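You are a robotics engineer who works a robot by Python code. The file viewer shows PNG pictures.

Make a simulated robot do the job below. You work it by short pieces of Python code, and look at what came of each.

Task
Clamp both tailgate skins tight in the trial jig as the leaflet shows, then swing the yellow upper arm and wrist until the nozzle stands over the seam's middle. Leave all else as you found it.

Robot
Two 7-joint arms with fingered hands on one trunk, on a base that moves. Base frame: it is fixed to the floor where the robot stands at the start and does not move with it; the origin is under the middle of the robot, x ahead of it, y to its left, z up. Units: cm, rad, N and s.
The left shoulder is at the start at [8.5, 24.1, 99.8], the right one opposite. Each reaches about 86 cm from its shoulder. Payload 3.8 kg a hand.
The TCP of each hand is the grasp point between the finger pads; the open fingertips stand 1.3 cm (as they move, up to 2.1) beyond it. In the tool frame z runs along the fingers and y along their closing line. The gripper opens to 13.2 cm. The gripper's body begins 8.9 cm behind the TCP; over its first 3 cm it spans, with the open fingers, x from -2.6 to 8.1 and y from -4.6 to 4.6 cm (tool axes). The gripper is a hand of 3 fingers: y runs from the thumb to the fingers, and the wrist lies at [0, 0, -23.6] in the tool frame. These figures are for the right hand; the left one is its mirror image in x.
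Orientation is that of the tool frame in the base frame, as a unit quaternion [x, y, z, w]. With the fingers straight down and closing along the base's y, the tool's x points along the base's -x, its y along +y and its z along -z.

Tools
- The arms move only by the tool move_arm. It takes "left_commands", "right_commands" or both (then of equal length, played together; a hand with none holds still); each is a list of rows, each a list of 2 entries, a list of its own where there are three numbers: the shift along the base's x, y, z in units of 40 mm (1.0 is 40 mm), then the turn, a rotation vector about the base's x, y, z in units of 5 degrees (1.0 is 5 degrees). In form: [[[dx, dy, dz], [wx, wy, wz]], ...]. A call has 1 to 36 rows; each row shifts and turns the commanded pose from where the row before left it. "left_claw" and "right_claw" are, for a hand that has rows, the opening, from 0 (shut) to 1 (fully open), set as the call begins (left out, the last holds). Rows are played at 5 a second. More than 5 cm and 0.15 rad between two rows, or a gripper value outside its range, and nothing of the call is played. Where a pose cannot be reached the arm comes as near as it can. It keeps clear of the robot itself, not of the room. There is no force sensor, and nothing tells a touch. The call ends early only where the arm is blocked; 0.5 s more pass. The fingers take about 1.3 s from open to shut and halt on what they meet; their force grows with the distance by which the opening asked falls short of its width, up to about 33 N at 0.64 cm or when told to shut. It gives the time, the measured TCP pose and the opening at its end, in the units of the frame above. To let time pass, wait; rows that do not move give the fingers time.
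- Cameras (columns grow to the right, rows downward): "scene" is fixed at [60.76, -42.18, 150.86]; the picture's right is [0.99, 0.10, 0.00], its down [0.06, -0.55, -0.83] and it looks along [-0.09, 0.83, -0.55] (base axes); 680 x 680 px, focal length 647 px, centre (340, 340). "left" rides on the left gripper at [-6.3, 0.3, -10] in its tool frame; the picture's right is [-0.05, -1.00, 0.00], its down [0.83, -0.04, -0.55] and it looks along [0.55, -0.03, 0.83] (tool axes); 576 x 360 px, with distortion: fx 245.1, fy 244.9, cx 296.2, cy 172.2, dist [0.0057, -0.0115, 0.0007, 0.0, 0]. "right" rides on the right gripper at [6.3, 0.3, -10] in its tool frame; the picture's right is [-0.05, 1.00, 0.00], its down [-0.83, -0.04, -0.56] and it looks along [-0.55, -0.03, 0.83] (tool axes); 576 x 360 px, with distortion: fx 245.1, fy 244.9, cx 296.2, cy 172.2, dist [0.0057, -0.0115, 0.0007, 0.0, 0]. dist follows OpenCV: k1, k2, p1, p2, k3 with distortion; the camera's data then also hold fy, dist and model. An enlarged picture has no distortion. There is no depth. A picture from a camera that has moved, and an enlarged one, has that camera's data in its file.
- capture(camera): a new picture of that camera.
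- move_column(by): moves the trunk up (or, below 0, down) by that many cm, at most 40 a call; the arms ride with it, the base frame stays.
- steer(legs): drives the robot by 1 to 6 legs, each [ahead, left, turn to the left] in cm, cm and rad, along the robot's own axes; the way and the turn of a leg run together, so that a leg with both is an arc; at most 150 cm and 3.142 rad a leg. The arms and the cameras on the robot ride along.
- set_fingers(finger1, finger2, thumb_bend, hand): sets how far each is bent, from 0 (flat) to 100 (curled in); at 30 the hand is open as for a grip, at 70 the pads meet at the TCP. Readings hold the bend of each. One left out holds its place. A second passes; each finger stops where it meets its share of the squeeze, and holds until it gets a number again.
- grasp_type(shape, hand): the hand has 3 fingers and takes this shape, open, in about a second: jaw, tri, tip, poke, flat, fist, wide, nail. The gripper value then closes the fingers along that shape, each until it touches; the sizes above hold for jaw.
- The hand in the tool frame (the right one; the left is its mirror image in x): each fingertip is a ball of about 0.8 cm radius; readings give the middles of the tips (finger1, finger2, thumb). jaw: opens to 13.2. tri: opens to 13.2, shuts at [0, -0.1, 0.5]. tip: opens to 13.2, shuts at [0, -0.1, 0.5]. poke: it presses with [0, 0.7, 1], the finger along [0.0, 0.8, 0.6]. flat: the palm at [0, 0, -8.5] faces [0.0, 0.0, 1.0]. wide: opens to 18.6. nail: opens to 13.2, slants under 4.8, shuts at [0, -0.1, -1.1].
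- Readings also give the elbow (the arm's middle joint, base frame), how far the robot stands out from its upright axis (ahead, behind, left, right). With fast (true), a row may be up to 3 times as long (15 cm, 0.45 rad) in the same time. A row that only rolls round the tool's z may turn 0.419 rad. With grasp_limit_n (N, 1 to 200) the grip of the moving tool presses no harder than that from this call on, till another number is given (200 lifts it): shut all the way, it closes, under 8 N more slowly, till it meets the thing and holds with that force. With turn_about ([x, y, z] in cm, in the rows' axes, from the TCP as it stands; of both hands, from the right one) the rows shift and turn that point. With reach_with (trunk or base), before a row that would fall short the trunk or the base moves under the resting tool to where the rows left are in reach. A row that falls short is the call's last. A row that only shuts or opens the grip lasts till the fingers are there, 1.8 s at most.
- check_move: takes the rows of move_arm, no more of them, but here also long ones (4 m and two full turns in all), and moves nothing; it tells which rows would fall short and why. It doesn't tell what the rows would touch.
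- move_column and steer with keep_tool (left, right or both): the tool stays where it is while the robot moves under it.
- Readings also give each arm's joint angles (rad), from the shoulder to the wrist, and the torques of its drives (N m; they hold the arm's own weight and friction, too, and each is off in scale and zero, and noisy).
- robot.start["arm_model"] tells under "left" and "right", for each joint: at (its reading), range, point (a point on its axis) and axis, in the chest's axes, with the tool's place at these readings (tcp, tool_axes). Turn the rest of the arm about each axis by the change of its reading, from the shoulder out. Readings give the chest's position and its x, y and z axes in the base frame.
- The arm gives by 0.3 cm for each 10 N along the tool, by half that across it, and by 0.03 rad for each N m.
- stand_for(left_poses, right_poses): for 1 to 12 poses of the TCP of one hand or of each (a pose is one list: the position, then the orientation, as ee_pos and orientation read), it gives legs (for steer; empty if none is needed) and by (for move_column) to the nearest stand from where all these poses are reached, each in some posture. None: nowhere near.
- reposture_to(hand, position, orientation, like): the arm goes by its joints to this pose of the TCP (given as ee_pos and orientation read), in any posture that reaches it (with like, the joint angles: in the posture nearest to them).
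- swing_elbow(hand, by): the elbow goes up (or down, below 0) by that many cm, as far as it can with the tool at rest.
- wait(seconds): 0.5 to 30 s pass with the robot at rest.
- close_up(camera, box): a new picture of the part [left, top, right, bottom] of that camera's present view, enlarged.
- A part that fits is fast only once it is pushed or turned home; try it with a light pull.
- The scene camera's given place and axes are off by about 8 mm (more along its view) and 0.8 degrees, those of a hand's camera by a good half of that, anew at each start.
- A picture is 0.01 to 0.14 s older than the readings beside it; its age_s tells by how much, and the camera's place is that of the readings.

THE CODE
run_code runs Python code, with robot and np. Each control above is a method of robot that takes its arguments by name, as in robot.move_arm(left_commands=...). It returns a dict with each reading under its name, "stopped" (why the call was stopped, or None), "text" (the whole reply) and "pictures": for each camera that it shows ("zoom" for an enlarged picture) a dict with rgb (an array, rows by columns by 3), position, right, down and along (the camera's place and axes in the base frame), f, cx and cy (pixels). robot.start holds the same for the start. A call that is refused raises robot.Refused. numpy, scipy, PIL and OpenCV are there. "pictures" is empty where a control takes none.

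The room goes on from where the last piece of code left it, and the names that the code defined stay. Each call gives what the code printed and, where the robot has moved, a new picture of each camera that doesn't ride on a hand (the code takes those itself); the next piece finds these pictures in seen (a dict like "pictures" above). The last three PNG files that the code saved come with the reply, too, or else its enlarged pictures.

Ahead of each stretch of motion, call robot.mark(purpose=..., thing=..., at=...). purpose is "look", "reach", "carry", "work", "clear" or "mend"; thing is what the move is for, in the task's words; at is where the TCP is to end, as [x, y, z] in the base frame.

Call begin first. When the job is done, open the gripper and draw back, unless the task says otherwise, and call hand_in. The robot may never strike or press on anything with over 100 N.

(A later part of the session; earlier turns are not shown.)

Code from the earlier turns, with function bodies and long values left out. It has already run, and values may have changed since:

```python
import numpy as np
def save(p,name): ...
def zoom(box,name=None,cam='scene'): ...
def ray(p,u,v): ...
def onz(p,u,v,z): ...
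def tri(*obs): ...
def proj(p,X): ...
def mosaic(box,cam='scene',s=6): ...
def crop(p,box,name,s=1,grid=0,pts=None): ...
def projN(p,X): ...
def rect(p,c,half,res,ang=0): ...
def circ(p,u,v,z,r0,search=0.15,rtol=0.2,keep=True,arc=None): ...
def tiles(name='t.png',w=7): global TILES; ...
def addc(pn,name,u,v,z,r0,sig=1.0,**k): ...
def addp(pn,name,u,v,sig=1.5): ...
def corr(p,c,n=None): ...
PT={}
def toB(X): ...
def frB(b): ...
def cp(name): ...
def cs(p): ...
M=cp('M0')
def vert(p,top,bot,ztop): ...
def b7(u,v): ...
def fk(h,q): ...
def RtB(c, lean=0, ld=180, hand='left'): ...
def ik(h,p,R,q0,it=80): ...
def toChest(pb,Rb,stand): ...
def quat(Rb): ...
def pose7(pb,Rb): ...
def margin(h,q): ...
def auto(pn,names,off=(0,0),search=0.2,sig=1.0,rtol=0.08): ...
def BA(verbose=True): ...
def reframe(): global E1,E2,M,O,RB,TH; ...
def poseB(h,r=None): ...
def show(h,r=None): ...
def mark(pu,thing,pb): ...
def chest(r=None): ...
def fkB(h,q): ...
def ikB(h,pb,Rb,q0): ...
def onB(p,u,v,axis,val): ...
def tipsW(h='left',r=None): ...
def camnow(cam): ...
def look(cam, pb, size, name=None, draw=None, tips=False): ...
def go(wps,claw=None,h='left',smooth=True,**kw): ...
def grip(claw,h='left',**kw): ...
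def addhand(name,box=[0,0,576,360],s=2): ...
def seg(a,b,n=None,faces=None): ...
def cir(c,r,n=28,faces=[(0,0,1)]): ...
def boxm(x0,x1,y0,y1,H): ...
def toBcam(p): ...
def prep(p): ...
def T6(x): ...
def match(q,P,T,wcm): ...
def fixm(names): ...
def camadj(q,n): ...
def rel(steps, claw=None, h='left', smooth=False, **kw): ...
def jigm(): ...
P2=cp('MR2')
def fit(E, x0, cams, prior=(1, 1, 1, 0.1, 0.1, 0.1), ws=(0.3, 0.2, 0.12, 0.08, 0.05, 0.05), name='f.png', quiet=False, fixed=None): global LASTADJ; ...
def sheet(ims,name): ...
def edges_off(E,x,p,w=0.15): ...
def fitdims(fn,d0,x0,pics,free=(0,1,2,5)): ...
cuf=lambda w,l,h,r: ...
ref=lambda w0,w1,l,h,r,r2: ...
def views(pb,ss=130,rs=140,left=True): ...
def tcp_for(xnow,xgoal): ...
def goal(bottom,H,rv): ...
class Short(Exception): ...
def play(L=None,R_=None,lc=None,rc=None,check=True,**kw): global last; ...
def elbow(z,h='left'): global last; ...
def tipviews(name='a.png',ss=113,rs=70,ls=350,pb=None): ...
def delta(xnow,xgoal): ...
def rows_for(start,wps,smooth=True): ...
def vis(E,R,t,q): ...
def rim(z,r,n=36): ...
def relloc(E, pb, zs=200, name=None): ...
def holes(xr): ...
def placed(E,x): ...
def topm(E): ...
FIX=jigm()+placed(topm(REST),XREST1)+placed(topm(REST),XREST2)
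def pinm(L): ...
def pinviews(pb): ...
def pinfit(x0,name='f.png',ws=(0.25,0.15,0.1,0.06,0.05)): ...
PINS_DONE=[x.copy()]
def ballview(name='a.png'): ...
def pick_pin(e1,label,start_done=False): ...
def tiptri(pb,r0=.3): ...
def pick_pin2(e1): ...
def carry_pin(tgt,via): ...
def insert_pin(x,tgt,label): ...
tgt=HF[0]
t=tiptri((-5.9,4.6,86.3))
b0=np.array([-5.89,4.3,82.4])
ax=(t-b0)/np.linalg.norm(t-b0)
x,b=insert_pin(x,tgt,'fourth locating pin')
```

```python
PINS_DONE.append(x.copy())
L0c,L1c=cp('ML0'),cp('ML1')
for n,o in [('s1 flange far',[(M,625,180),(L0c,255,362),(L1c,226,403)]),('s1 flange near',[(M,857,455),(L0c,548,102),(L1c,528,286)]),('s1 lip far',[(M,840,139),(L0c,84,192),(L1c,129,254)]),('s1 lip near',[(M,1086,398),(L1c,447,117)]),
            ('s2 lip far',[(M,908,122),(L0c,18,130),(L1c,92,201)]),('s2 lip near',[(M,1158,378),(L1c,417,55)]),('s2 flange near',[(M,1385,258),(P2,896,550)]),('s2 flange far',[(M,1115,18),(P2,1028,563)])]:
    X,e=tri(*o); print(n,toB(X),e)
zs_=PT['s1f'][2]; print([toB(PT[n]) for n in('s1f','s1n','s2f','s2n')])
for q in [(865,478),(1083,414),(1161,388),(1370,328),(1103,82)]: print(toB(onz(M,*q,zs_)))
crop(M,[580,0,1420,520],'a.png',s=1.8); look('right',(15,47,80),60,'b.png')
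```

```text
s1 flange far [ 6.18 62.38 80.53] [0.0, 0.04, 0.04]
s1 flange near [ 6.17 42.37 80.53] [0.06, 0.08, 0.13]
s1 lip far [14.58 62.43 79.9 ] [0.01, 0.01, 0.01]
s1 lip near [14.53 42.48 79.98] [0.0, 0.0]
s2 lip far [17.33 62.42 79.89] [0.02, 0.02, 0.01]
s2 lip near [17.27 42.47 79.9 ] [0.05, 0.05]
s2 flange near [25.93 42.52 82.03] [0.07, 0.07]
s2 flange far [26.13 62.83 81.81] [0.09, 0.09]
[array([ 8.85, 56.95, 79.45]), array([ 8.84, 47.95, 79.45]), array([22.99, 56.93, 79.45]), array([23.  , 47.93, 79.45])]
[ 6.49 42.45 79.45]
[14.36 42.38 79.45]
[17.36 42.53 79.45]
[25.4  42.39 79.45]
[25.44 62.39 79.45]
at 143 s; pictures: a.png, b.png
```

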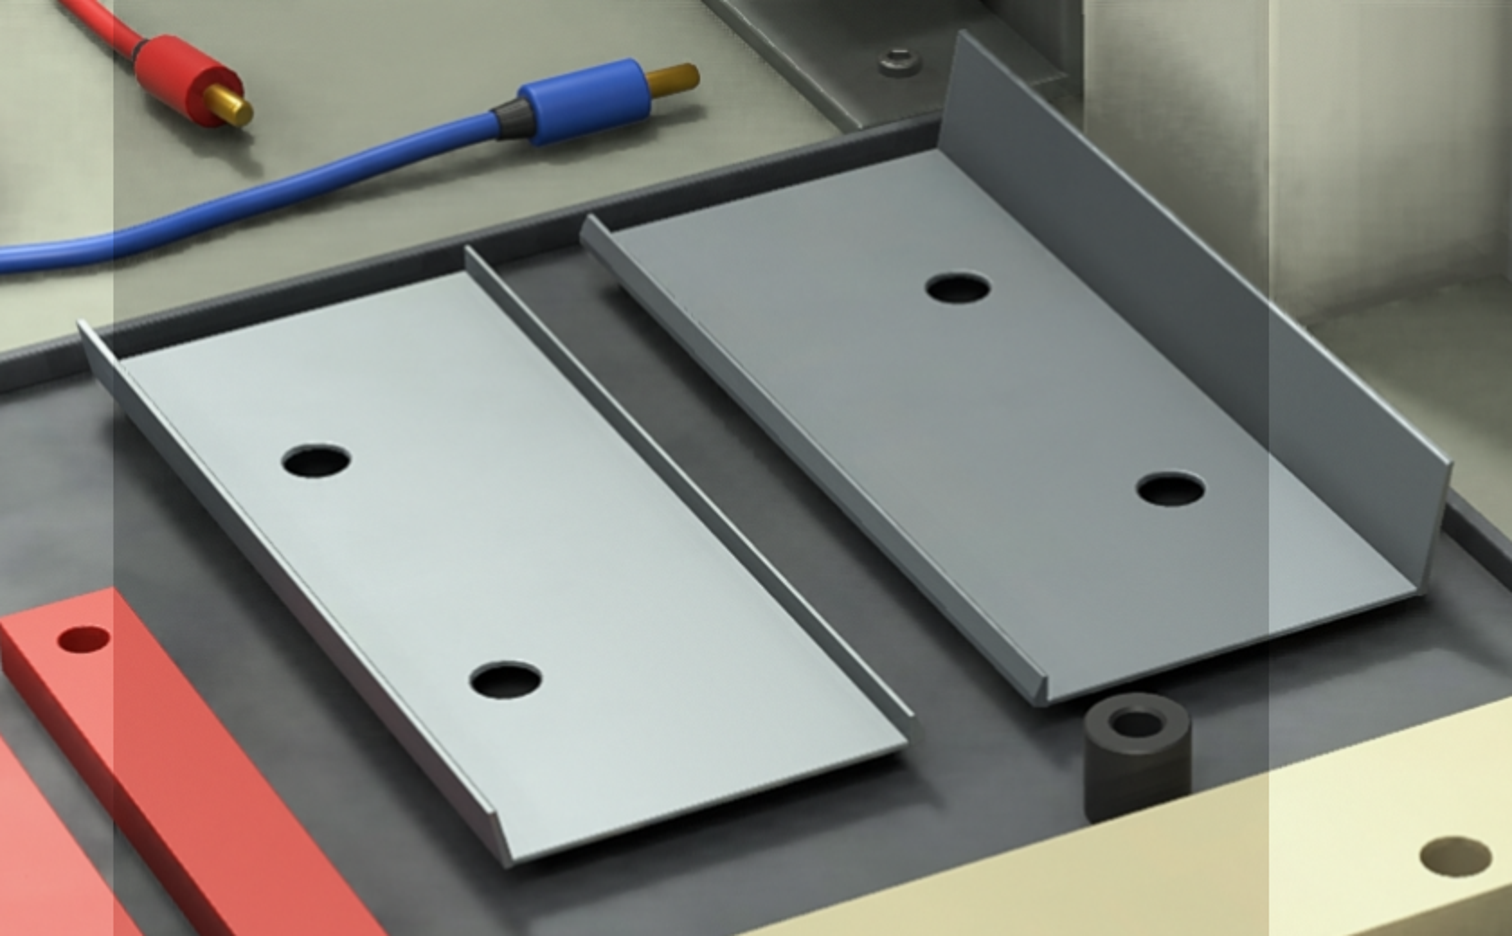

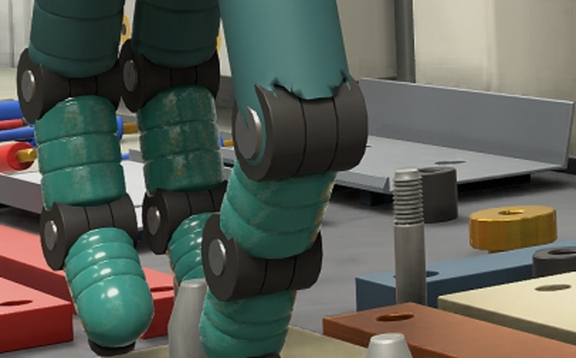

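```python
def skinm(xo,xt,zt,xl,xlb,zl=0.46):
    E=[cir((0,4.5,0),.66),cir((0,-4.5,0),.66)]
    for s in(1,-1): E.append(seg((xo,10*s,0),(xlb,10*s,0)))
    E+=[seg((xt,-10,zt),(xt,10,zt)),seg((xl,-10,zl),(xl,10,zl))]
    for s in(1,-1): E.append(seg((xo,10*s,0),(xt,10*s,zt)))
    return E
SK1=skinm(-2.36,-2.68,1.08,5.71,5.55); SK2=skinm(2.42,2.97,2.55,-5.7,-5.6)
c_s1=(toB(PT['s1f'])+toB(PT['s1n']))/2; c_s2=(toB(PT['s2f'])+toB(PT['s2n']))/2
Rg=RtB(90,2,0); g=np.array([10.43,c_s1[1],80.25])
p0=poseB('left')[0]
mark('reach','light skin',g)
go([(p0+[0,0.15,2.8],RtB(0),1.0),((-3,10,87.5),RtB(5),2.5),((3,28,87.5),RtB(45),3.3,0.14),((9,48,86),Rg,3.3,0.14),((g[0],g[1],84),None,2)],claw=9.1/13.2)
last=robot.grasp_type(shape='jaw',hand='left'); show('left')
xn=fit(SK1,[*c_s1,0,0,0],views(c_s1+[1.5,0,0],ss=140,rs=100),fixed=FIX)
```

```text
left t 147.7 B [10.53 52.28 83.82] c 90.02 z [-2.51 -0.16] open 8.93 q [ 0.85  1.99 -1.11  1.42 -1.02  1.1   0.02] elb [-14.95  50.3  120.91] 
left t 148.6 B [10.52 52.25 83.82] c 89.87 z [-2.46  0.  ] open 13.15 q [ 0.85  1.99 -1.11  1.42 -1.02  1.09  0.02] elb [-15.24  50.42 120.5 ] 
pos [8.806, 52.351, 79.461] rot deg [ 0.17 -0.37  0.09] rcam [ 0.1  -0.07  0.03] [ 0.01 -0.01  0.09] lcam [-0.1  -0.06  0.01] [-0.02  0.06  0.02] n 1068 inl 0.81
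at 149 s; pictures: scene, f.png
```

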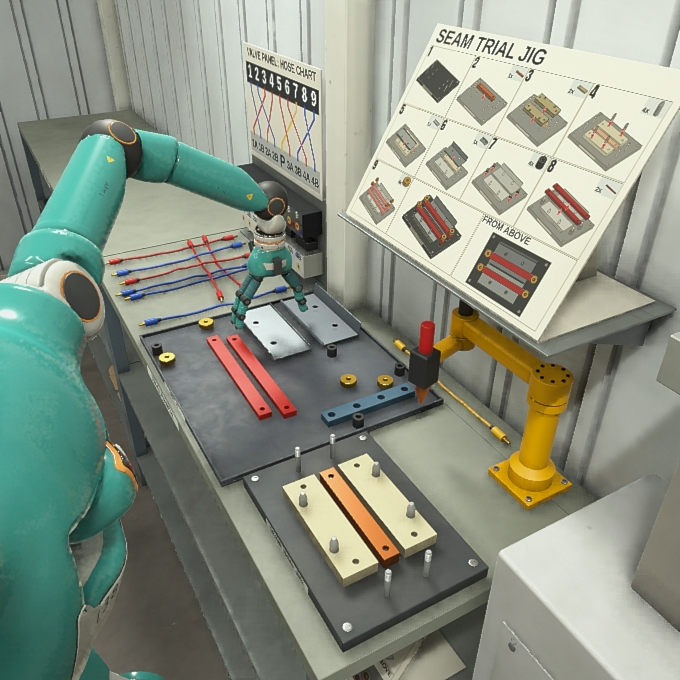

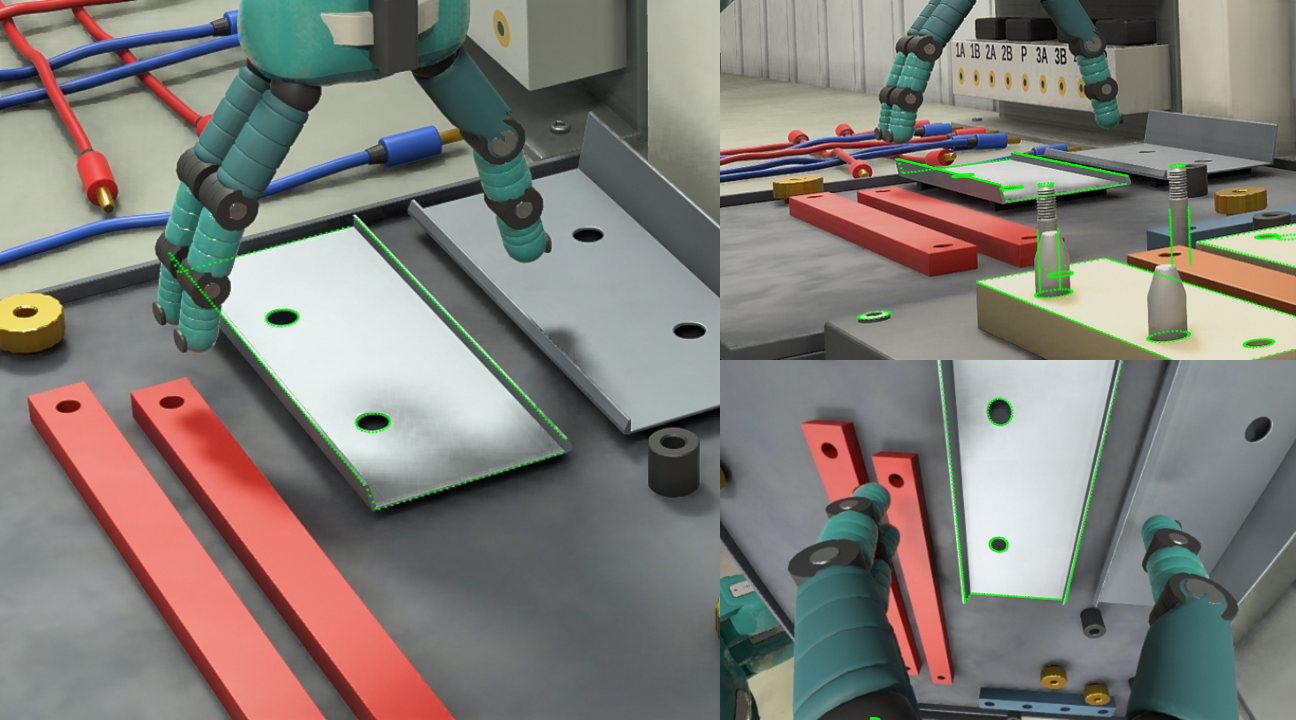

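```python
elbow(103)
go([((g[0],g[1],82.2),Rg,0.6),((g[0],g[1],80.9),None,0.7)],claw=9.0/13.2)
tipviews(rs=70,ls=450,ss=100)
```

```text
left t 151.2 B [10.4  52.38 83.83] c 90.02 z [-2.46 -0.  ] open 13.16 q [ 2.15  2.01 -2.27  1.42 -1.21  1.19  0.06] elb [-16.35  51.52 119.01] 
left t 153.1 B [10.47 52.48 80.88] c 89.86 z [-1.85  0.07] open 8.87 q [ 2.08  1.96 -2.33  1.41 -1.15  1.06  0.04] elb [-15.05  50.96 119.13] 
tipsB [array([ 5.29, 53.65, 80.46]), array([ 5.23, 51.32, 80.54]), array([15.83, 52.44, 80.3 ])]
at 153 s; pictures: scene, tt.png, a.png
```

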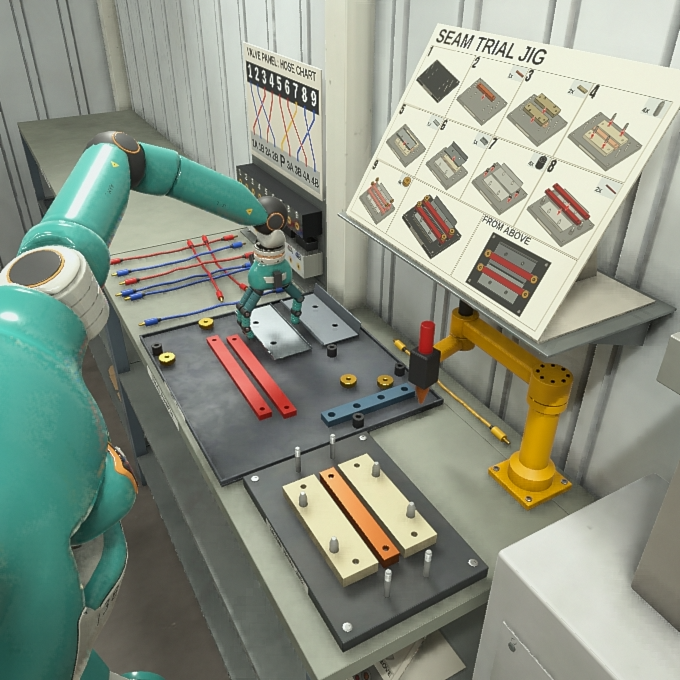

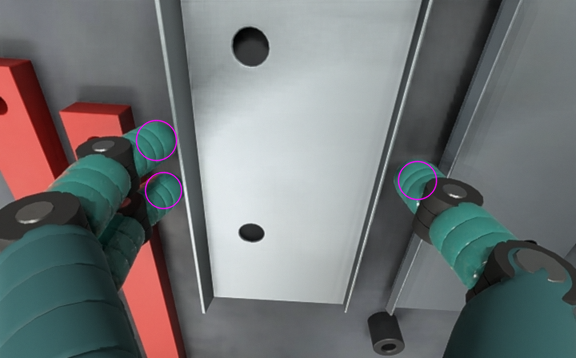

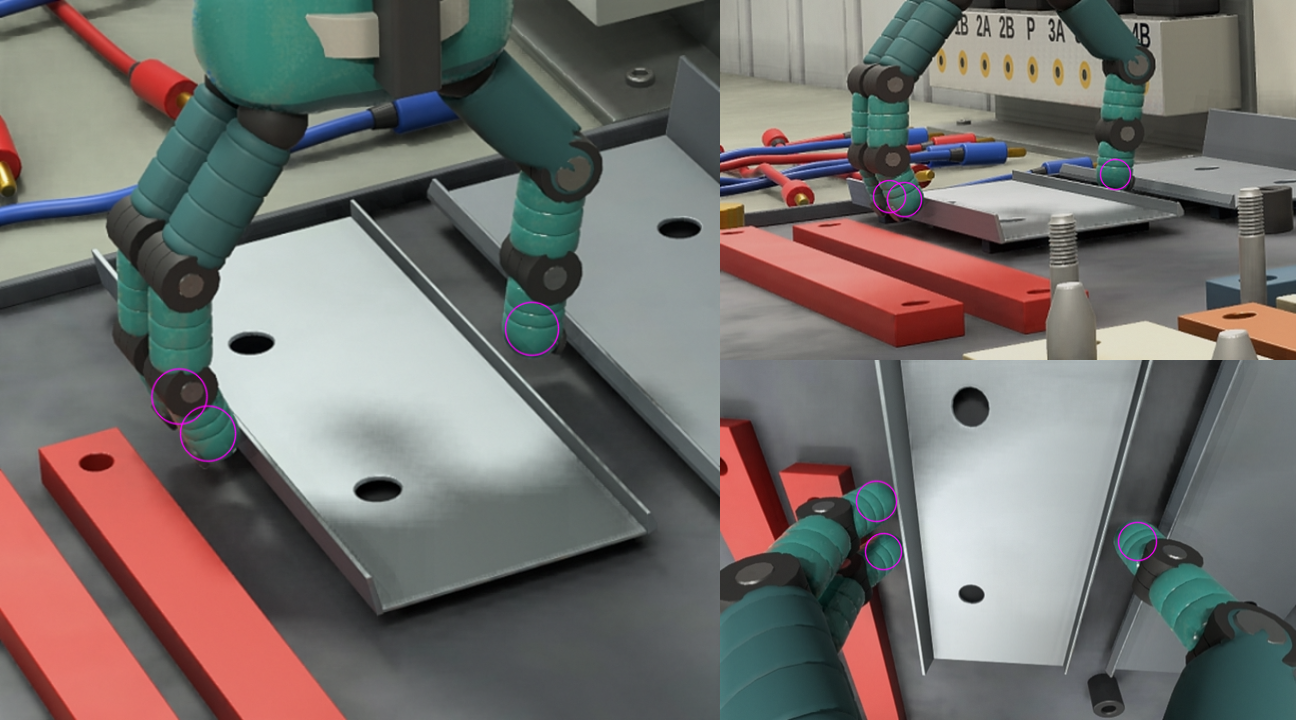

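```python
rel([((-0.1,0,-0.62),None,0.35)])
grip(0,grasp_limit_n=15)
tipviews(rs=70,ls=450,ss=100)
xn=fit(SK1,[*c_s1,0,0,0],views(c_s1+[1.5,0,0],ss=140,rs=100),fixed=FIX,name=None)
pf=np.mean([PINS_DONE[2][:2],PINS_DONE[3][:2]],0); print(pf)
xg=np.r_[pf[0],pf[1],84.75,0,0,0]; pt,Rt=tcp_for(xn,xg); print(pt)
p0=poseB('left')[0]
W=[(p0+[0,0,1.5],None,0.7),((8,50,85),None,2.2),((3,35,87.5),None,3.3),((0,18,87.5),Rt,3.3),((pt[0],2,87.5),None,3.3),((pt[0],pt[1],86.8),None,1.5),(pt,None,1)]
print(robot.check_move(left_commands=rows_for(poseB('left'),W))['text'])
```

```text
left t 153.8 B [10.42 52.57 80.41] c 89.86 z [-1.9   0.17] open 8.92 q [ 2.07  1.95 -2.34  1.41 -1.13  1.03  0.03] elb [-14.59  50.83 118.94] 
left t 154.7 B [10.45 52.54 80.43] c 90.02 z [-1.59  0.07] open 8.24 q [ 2.07  1.95 -2.34  1.41 -1.13  1.03  0.03] elb [-14.59  50.83 118.94] 
tips [[-1.31, 4.87, 0.59], [1.14, 4.79, 0.48], [0.03, -5.08, 0.38]] [46.0, 46.0, 45.0]
tipsB [array([ 5.57, 53.84, 79.98]), array([ 5.65, 51.39, 80.08]), array([15.52, 52.51, 79.91])]
pos [8.933, 52.448, 79.391] rot deg [ 0.25 -0.15  0.6 ] rcam [ 0.08 -0.07  0.04] [ 0.   -0.02  0.09] lcam [-0.   -0.12  0.01] [-0.17  0.02  0.12] n 987 inl 0.81
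[-6.08  0.02]
[-4.56  0.09 85.78]
every row is in reach
left fingertips at the last pose, as now bent (base frame): [[49.7, 16.3, 85.3], [51.1, 14.3, 85.3], [58.5, 20.8, 85.1]]
at 155 s; pictures: scene, tt.png, a.png
```

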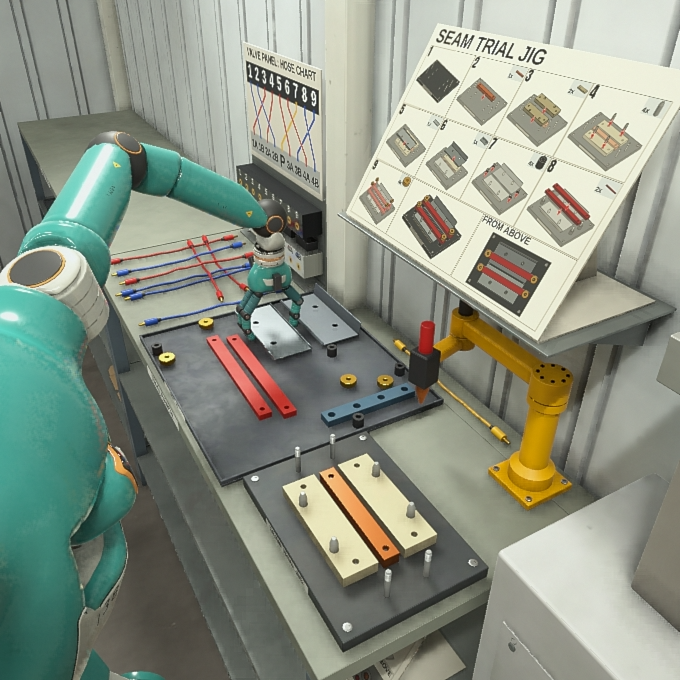

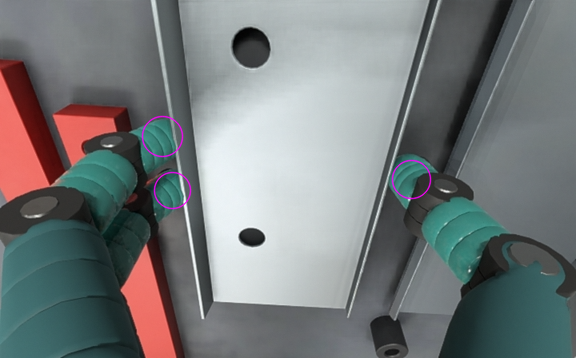

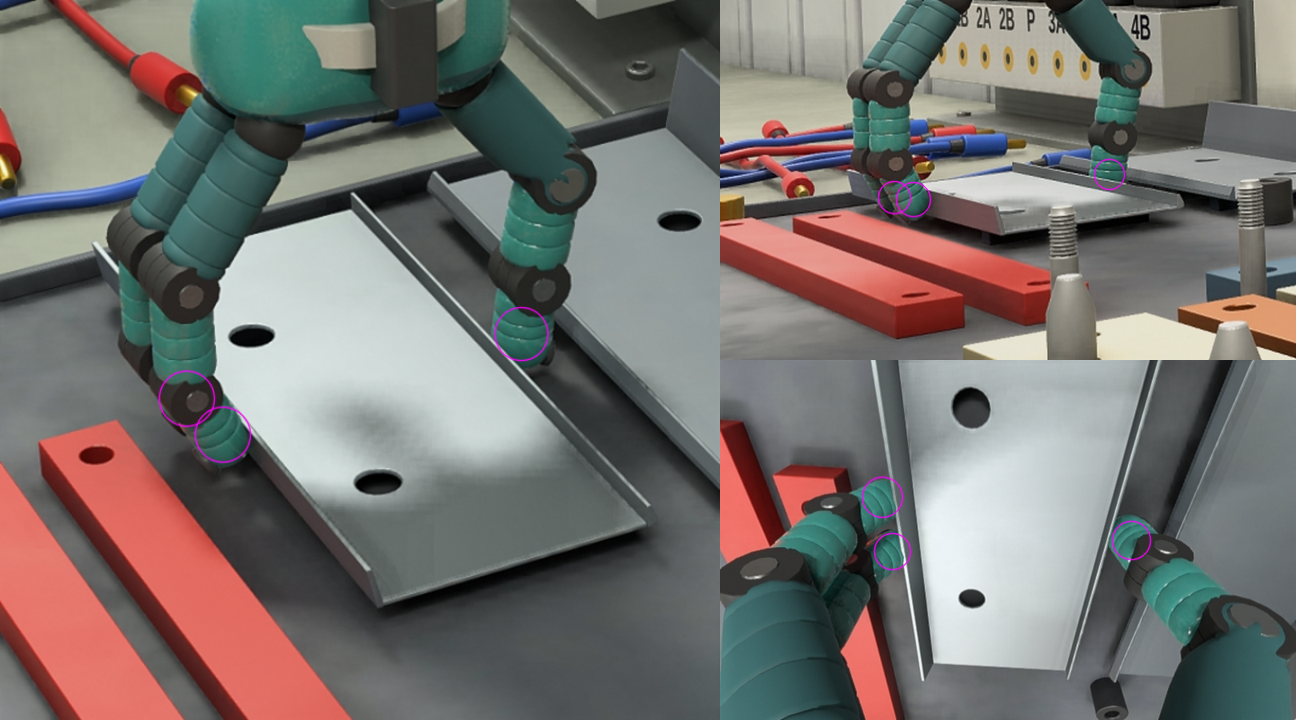

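```python
mark('carry','light skin',pt-[0,0,2.3])
rel([((0,0,0),None,1),((0,0,1.6),None,0.6)])
x=fit(SK1,xn+[0,0,1.6,0,0,0],views(c_s1+[1.5,0,1.6],ss=140,rs=100),fixed=FIX); print(last['left_fingertips'])
```

```text
left t 156.0 B [10.27 52.44 81.97] c 90.02 z [-1.79 -0.04] open 3.62 q [ 2.09  1.99 -2.29  1.42 -1.18  1.1   0.05] elb [-15.37  51.15 118.71] 
pos [9.115, 52.666, 80.941] rot deg [ 0.21  0.03 -0.01] rcam [-0.01 -0.02 -0.03] [ 0.05 -0.06 -0.03] lcam [ 0.01  0.07 -0.01] [ 0.03 -0.    0.  ] n 668 inl 0.82
[[-1.2, 2.13, 0.31], [1.21, 2.25, 0.25], [-0.03, -1.94, 0.03]]
at 156 s; pictures: scene, f.png
```

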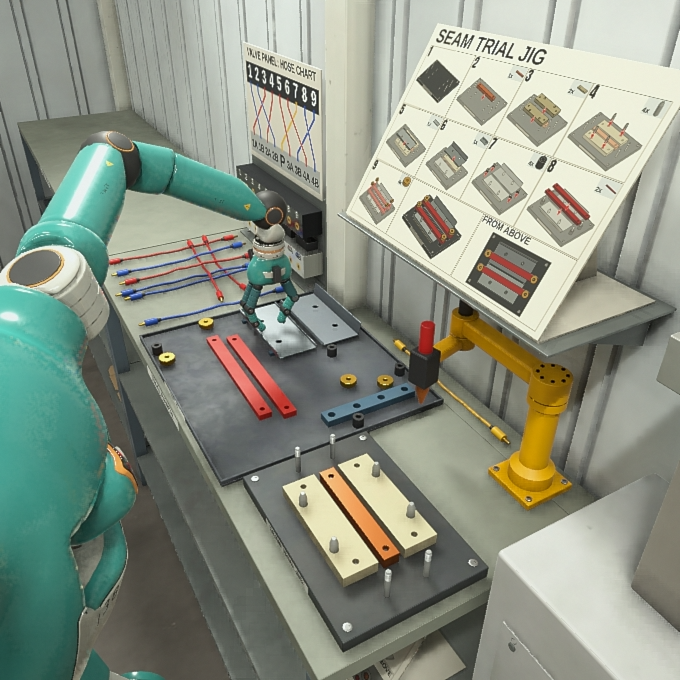

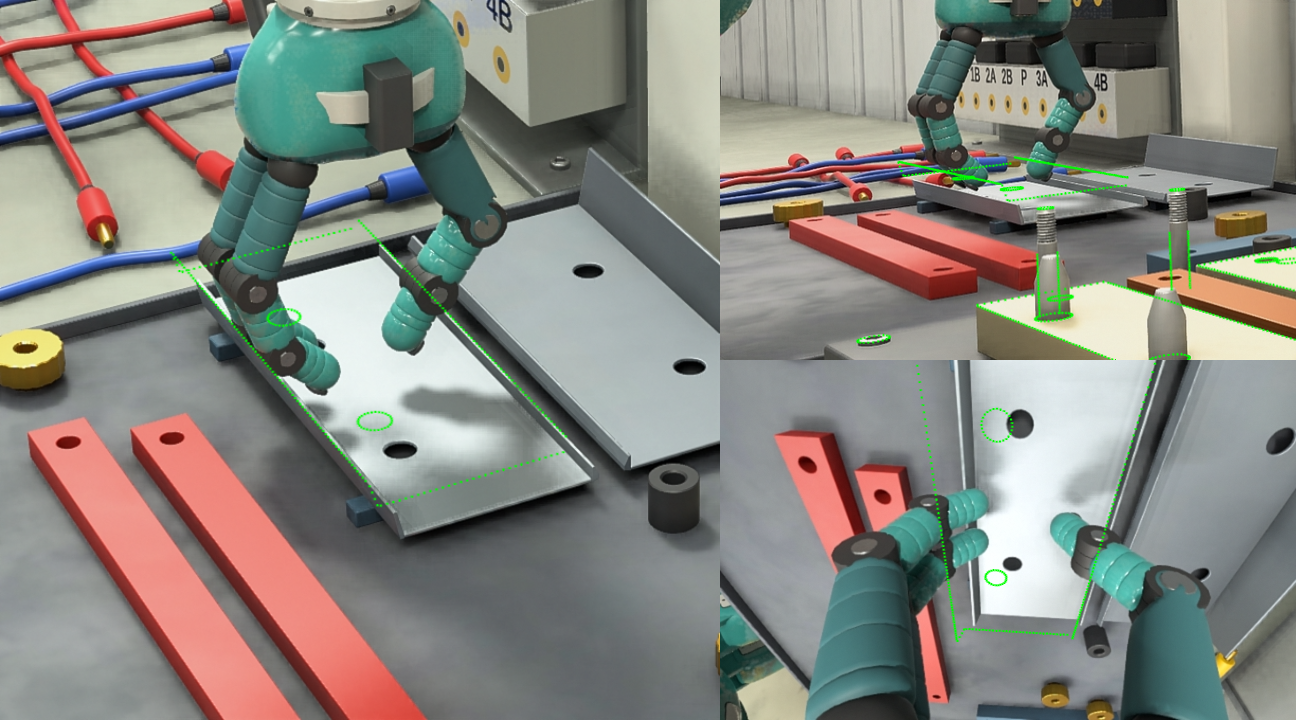

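```python
s1=look('scene',(12,52.5,80),110); l1=camnow('left')
for u in [(10.2,47.9),(10.2,56.9)]:
    for p in (s1,l1):
        uv,r=circ(p,*projN(p,frB([*u,79.45])),79.45,.66,search=0.9,rtol=0.05); print(toB(onz(p,*uv,79.45)),r)
tiles(); save(s1,'a.png'); look('right',(12,48,80),60,'b.png')
```

```text
[10.01 47.93 79.45] 0.6658071648519663
[10.08 48.02 79.45] 0.6486637327073161
[ 9.59 56.15 79.45] 0.7006267597225654
[10.09 56.94 79.45] 0.6542370593903577
at 157 s; pictures: t.png, a.png, b.png
```

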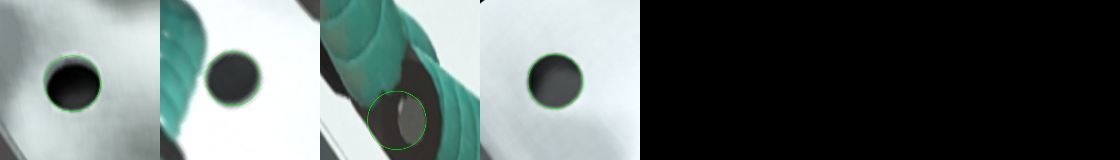

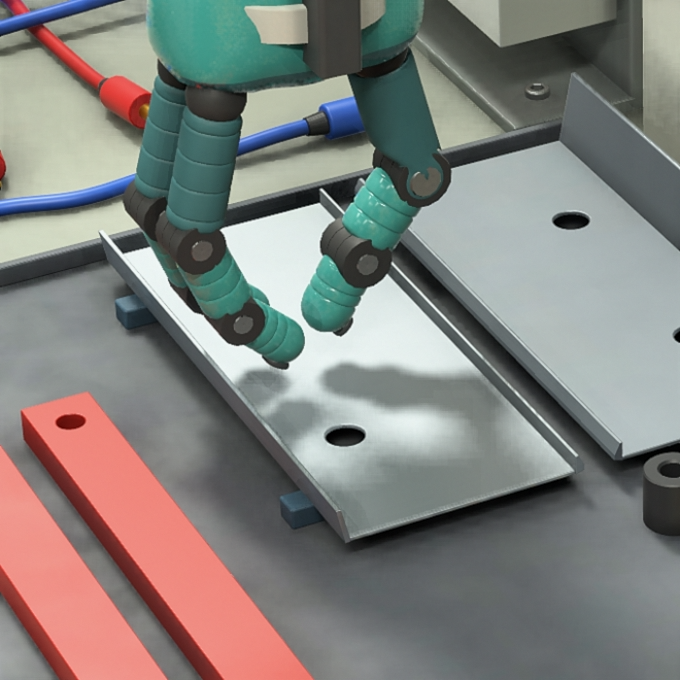

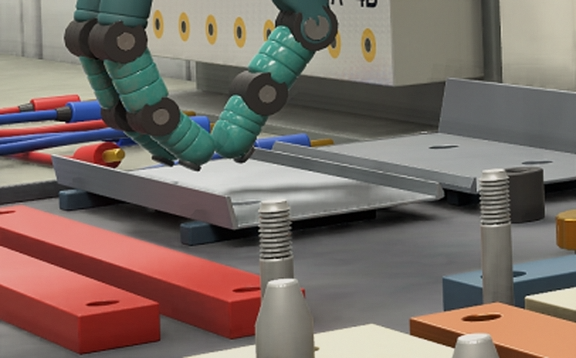

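```python
mark('mend','light skin',(1.5,52.45,81.6))
R8=RtB(90,8,0)
go([((8.5,52.45,83.2),RtB(90,3,0),1.0),((3.3,52.45,83.2),R8,1.3),((3.3,52.45,81.6),None,0.6)],claw=9.3/13.2)
tipviews(rs=60,ls=450,ss=100,pb=(8,52.45,80.5))
```

```text
left t 160.1 B [ 3.47 52.54 81.61] c 90.01 z [-7.92  0.09] open 9.25 q [ 1.9   2.12 -2.11  1.6  -1.24  1.17  0.1 ] elb [-19.54  52.57 119.5 ] 
tipsB [array([-1.89, 53.71, 81.92]), array([-2.06, 51.35, 81.77]), array([ 8.8 , 52.53, 80.44])]
at 160 s; pictures: scene, tt.png, a.png
```

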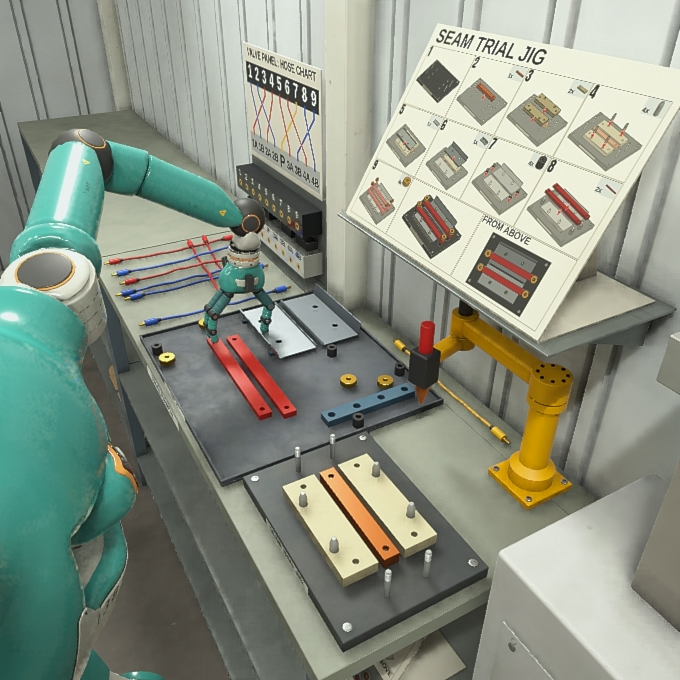

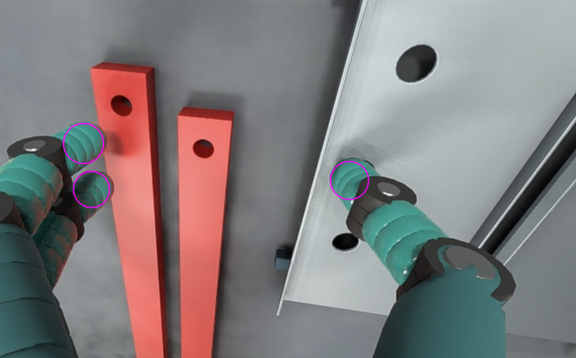

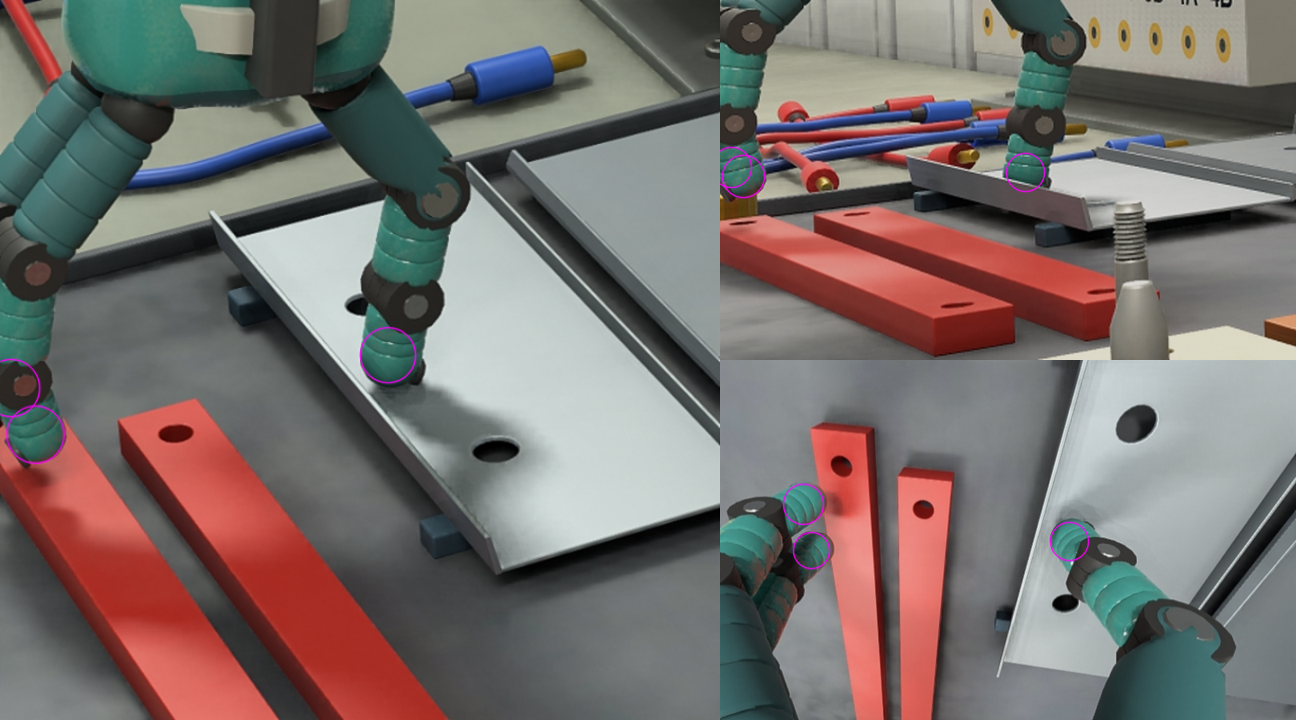

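```python
rel([((-1.85,0,0),None,0.4)])
p0=poseB('left')[0]
Rg=RtB(90,4,0)
go([(p0+[0.5,0,1.6],None,0.8),((10.3,52.45,82.6),Rg,2.2)],claw=9.1/13.2)
xn=fit(SK1,[8.75,52.45,79.45,0,0,0],views(c_s1+[1.5,0,0],ss=140,rs=100),fixed=FIX,ws=(0.6,0.4,0.3,0.2,0.1,0.06)); print([toB(t) for t in tipsW()])
```

```text
left t 161.3 B [ 1.49 52.59 81.5 ] c 90.01 z [-7.92  0.09] open 9.27 q [ 1.88  2.17 -2.09  1.67 -1.27  1.17  0.12] elb [-21.44  53.09 119.58] 
left t 163.4 B [10.33 52.42 82.51] c 89.97 z [-4.3  -0.19] open 9.13 q [ 1.86  1.96 -2.06  1.39 -1.12  1.15  0.02] elb [-14.82  50.62 119.14] 
pos [7.983, 52.425, 79.393] rot deg [ 0.02 -0.6  -1.17] rcam [ 0.05 -0.03  0.05] [0.   0.03 0.02] lcam [-0.45  0.09  0.17] [ 0.07  0.2  -0.02] n 970 inl 0.78
[array([ 5.1 , 53.6 , 82.31]), array([ 4.98, 51.26, 82.3 ]), array([15.84, 52.41, 81.7 ])]
at 163 s; pictures: scene, f.png
```

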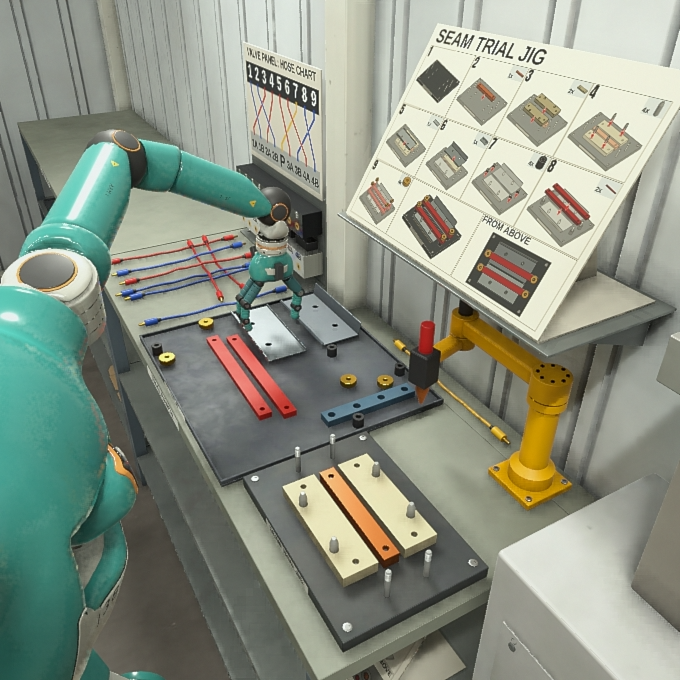

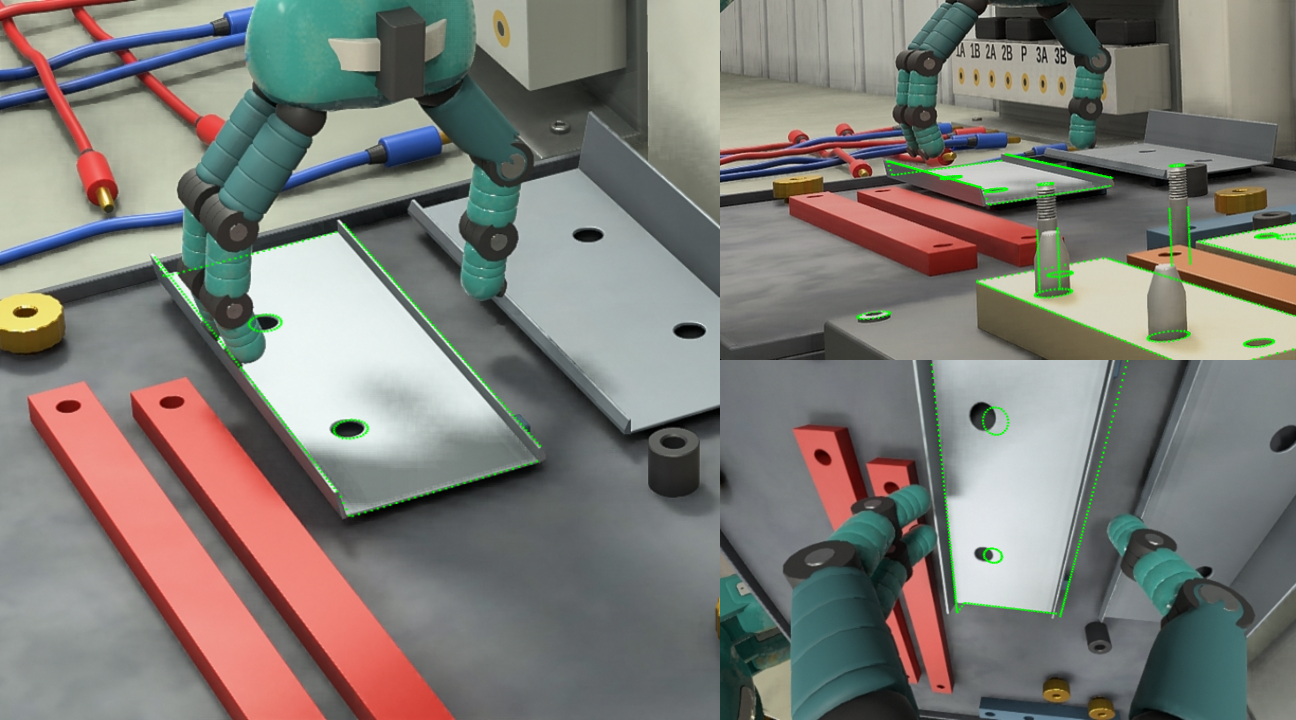

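```python
xn=fit(SK1,[7.8,52.42,79.45,0,0,-0.01],views(c_s1+[1.0,0,0],ss=140,rs=100),fixed=[],ws=(0.3,0.2,0.1,0.06,0.05)); print([toB(t) for t in tipsW()])
zr_=PT['r1f'][2]
for q in [(459,350),(526,332),(777,817),(852,791),(579,345),(643,327),(925,805),(1000,782)]: print(toB(onz(M,*q,zr_)))
```

```text
pos [7.864, 52.499, 79.368] rot deg [ 0.2  -0.51 -1.04] rcam [-0.03  0.04 -0.01] [0.09 0.19 0.07] lcam [-0.04 -0.05 -0.1 ] [-0.02  0.01  0.01] n 695 inl 0.79
[array([ 5.1 , 53.6 , 82.31]), array([ 4.98, 51.26, 82.3 ]), array([15.84, 52.41, 81.7 ])]
[-2.48 55.74 79.68]
[-0.1  55.73 79.68]
[-2.88 27.78 79.68]
[-0.54 27.81 79.68]
[ 1.18 54.08 79.68]
[ 3.5  54.11 79.68]
[ 1.03 26.22 79.68]
[ 3.36 26.12 79.68]
at 163 s; pictures: f.png
```

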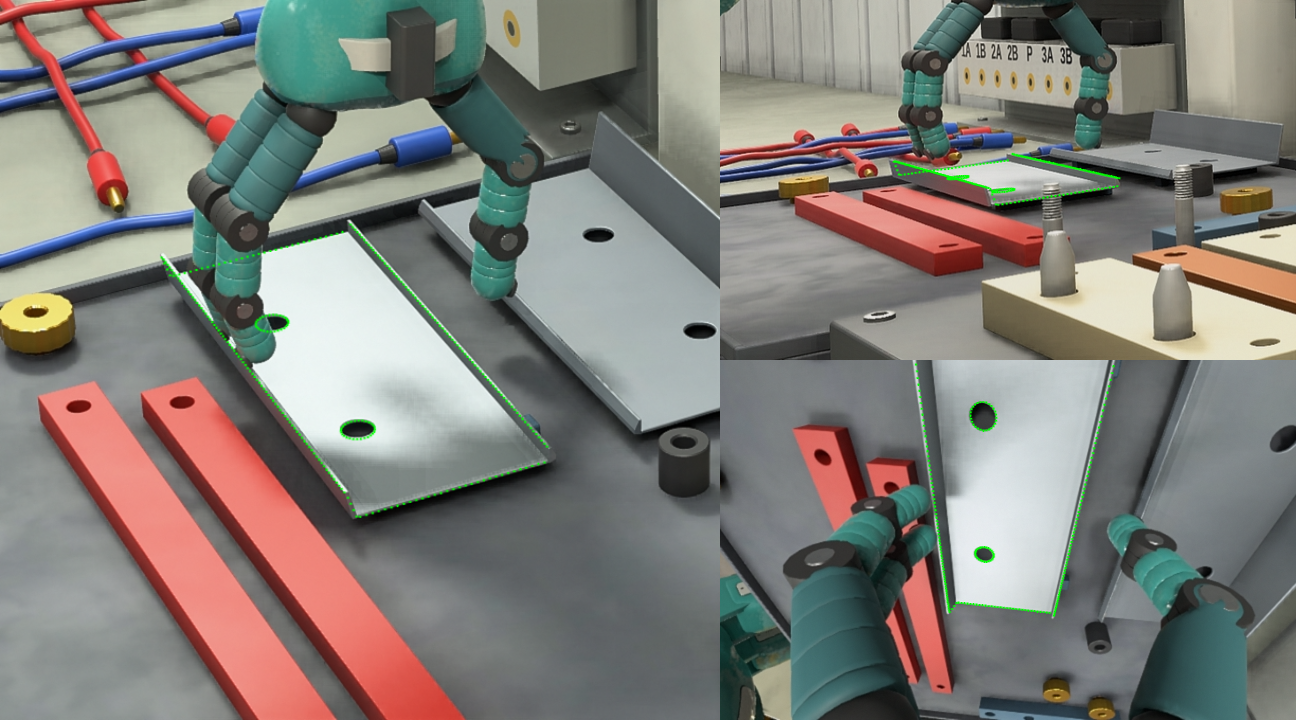

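```python
mark('mend','light skin',(10.3,52.45,80.2))
rel([((-0.8,0.05,-0.5),(0,0,-1),0.6),((0,0,-1.15),None,0.5),((0.7,0,-0.68),None,0.35)])
tipviews('b.png',rs=60,ls=450,ss=100,pb=(10,52.45,80))
grip(0,grasp_limit_n=15)
tipviews(rs=60,ls=450,ss=100,pb=(10,52.45,80))
```

```text
left t 165.3 B [10.17 52.44 80.38] c 89.05 z [-4.2  -0.11] open 9.15 q [ 1.81  1.93 -2.09  1.38 -1.09  1.07 -0.  ] elb [-13.79  50.36 118.9 ] 
tipsB [array([ 4.75, 53.75, 80.24]), array([ 4.75, 51.39, 80.2 ]), array([15.67, 52.34, 79.58])]
left t 166.8 B [10.17 52.41 80.37] c 89.10 z [-3.94 -0.1 ] open 8.38 q [ 1.81  1.93 -2.09  1.39 -1.09  1.07 -0.  ] elb [-13.75  50.34 118.65] 
tips [[-1.21, 5.07, 0.5], [1.2, 5.08, 0.49], [0.01, -4.72, 0.39]] [44.0, 44.0, 46.0]
tipsB [array([ 5.1 , 53.7 , 80.22]), array([ 5.05, 51.29, 80.23]), array([14.85, 52.33, 79.66])]
at 167 s; pictures: scene, b.png, tt.png, a.png
```

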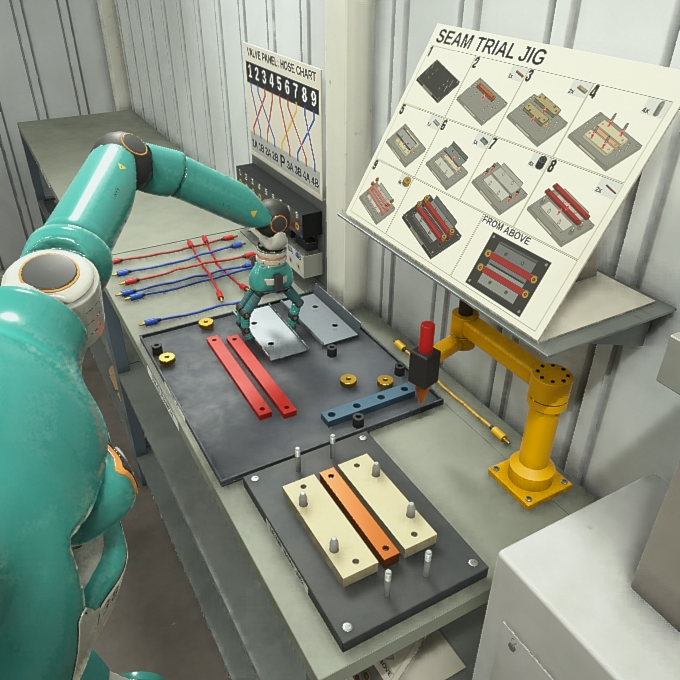

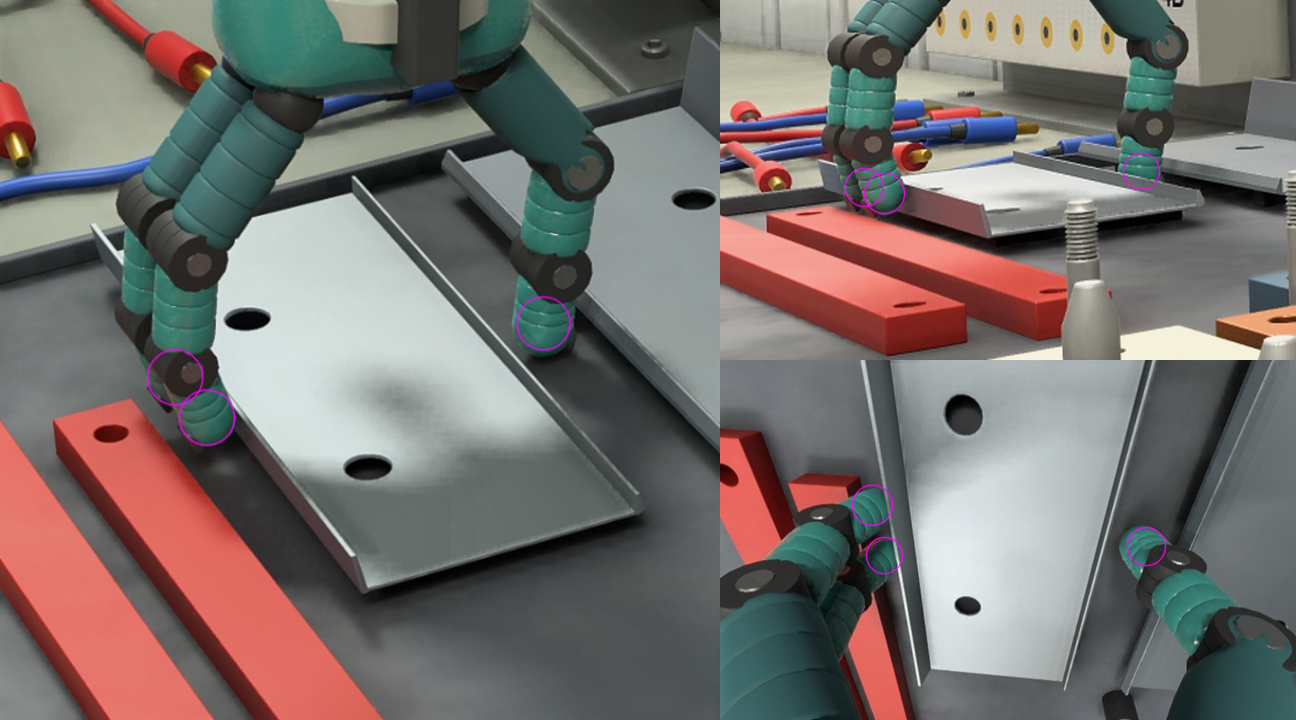

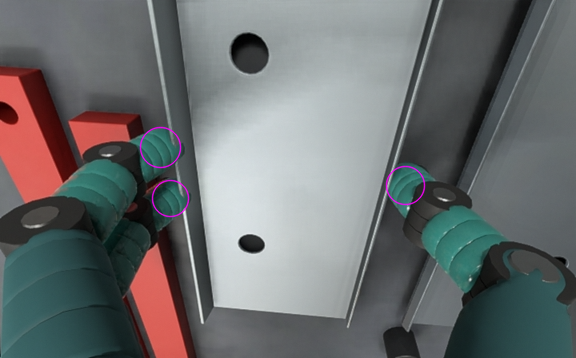

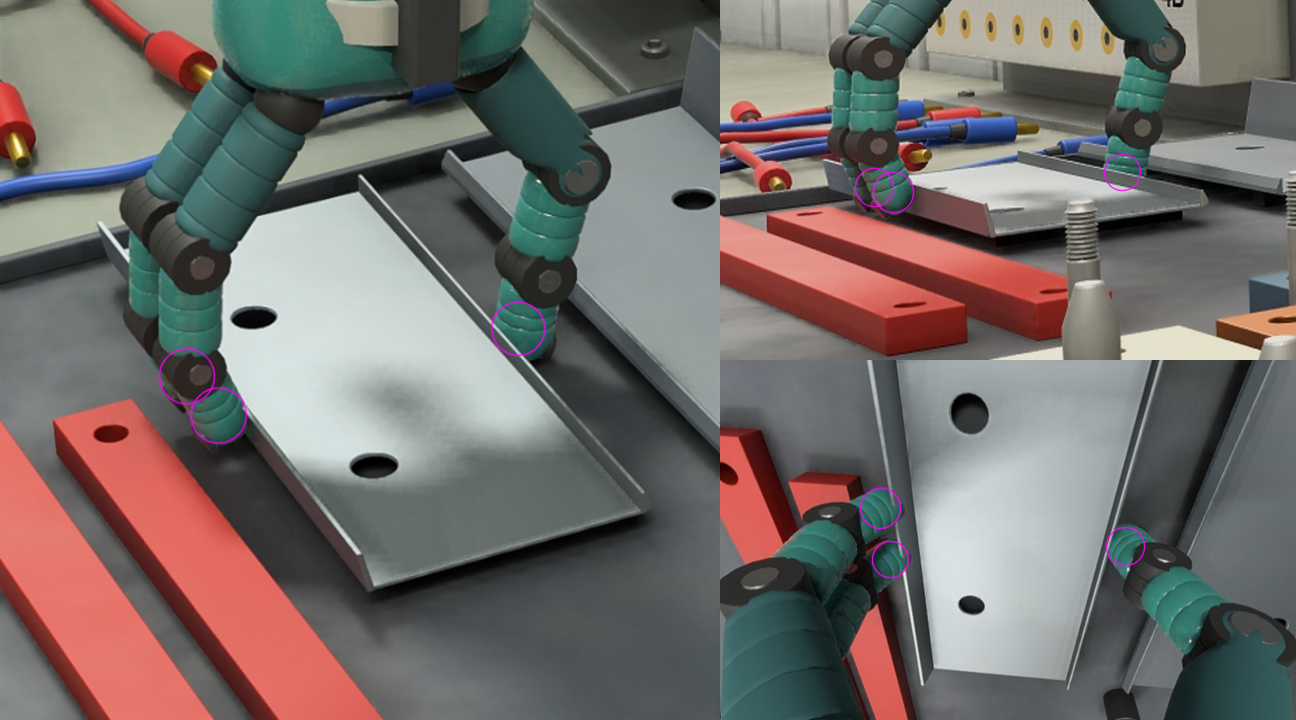

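```python
last=robot.wait(seconds=0.8); show('left'); print(last['left_fingertips'],last['left_bend'])
look('left',(14.3,52.4,79.8),90,'a.png'); look('left',(5.5,52.4,80),120,'b.png'); look('right',(5.5,52.4,80),40,'c.png')
```

```text
left t 167.6 B [10.18 52.42 80.38] c 89.10 z [-3.94 -0.1 ] open 8.36 q [ 1.81  1.93 -2.09  1.39 -1.09  1.07 -0.  ] elb [-13.75  50.34 118.65] 
[[-1.21, 5.07, 0.5], [1.2, 5.08, 0.49], [0.01, -4.72, 0.39]] [44.0, 44.0, 46.0]
at 168 s; pictures: scene, a.png, b.png, c.png
```

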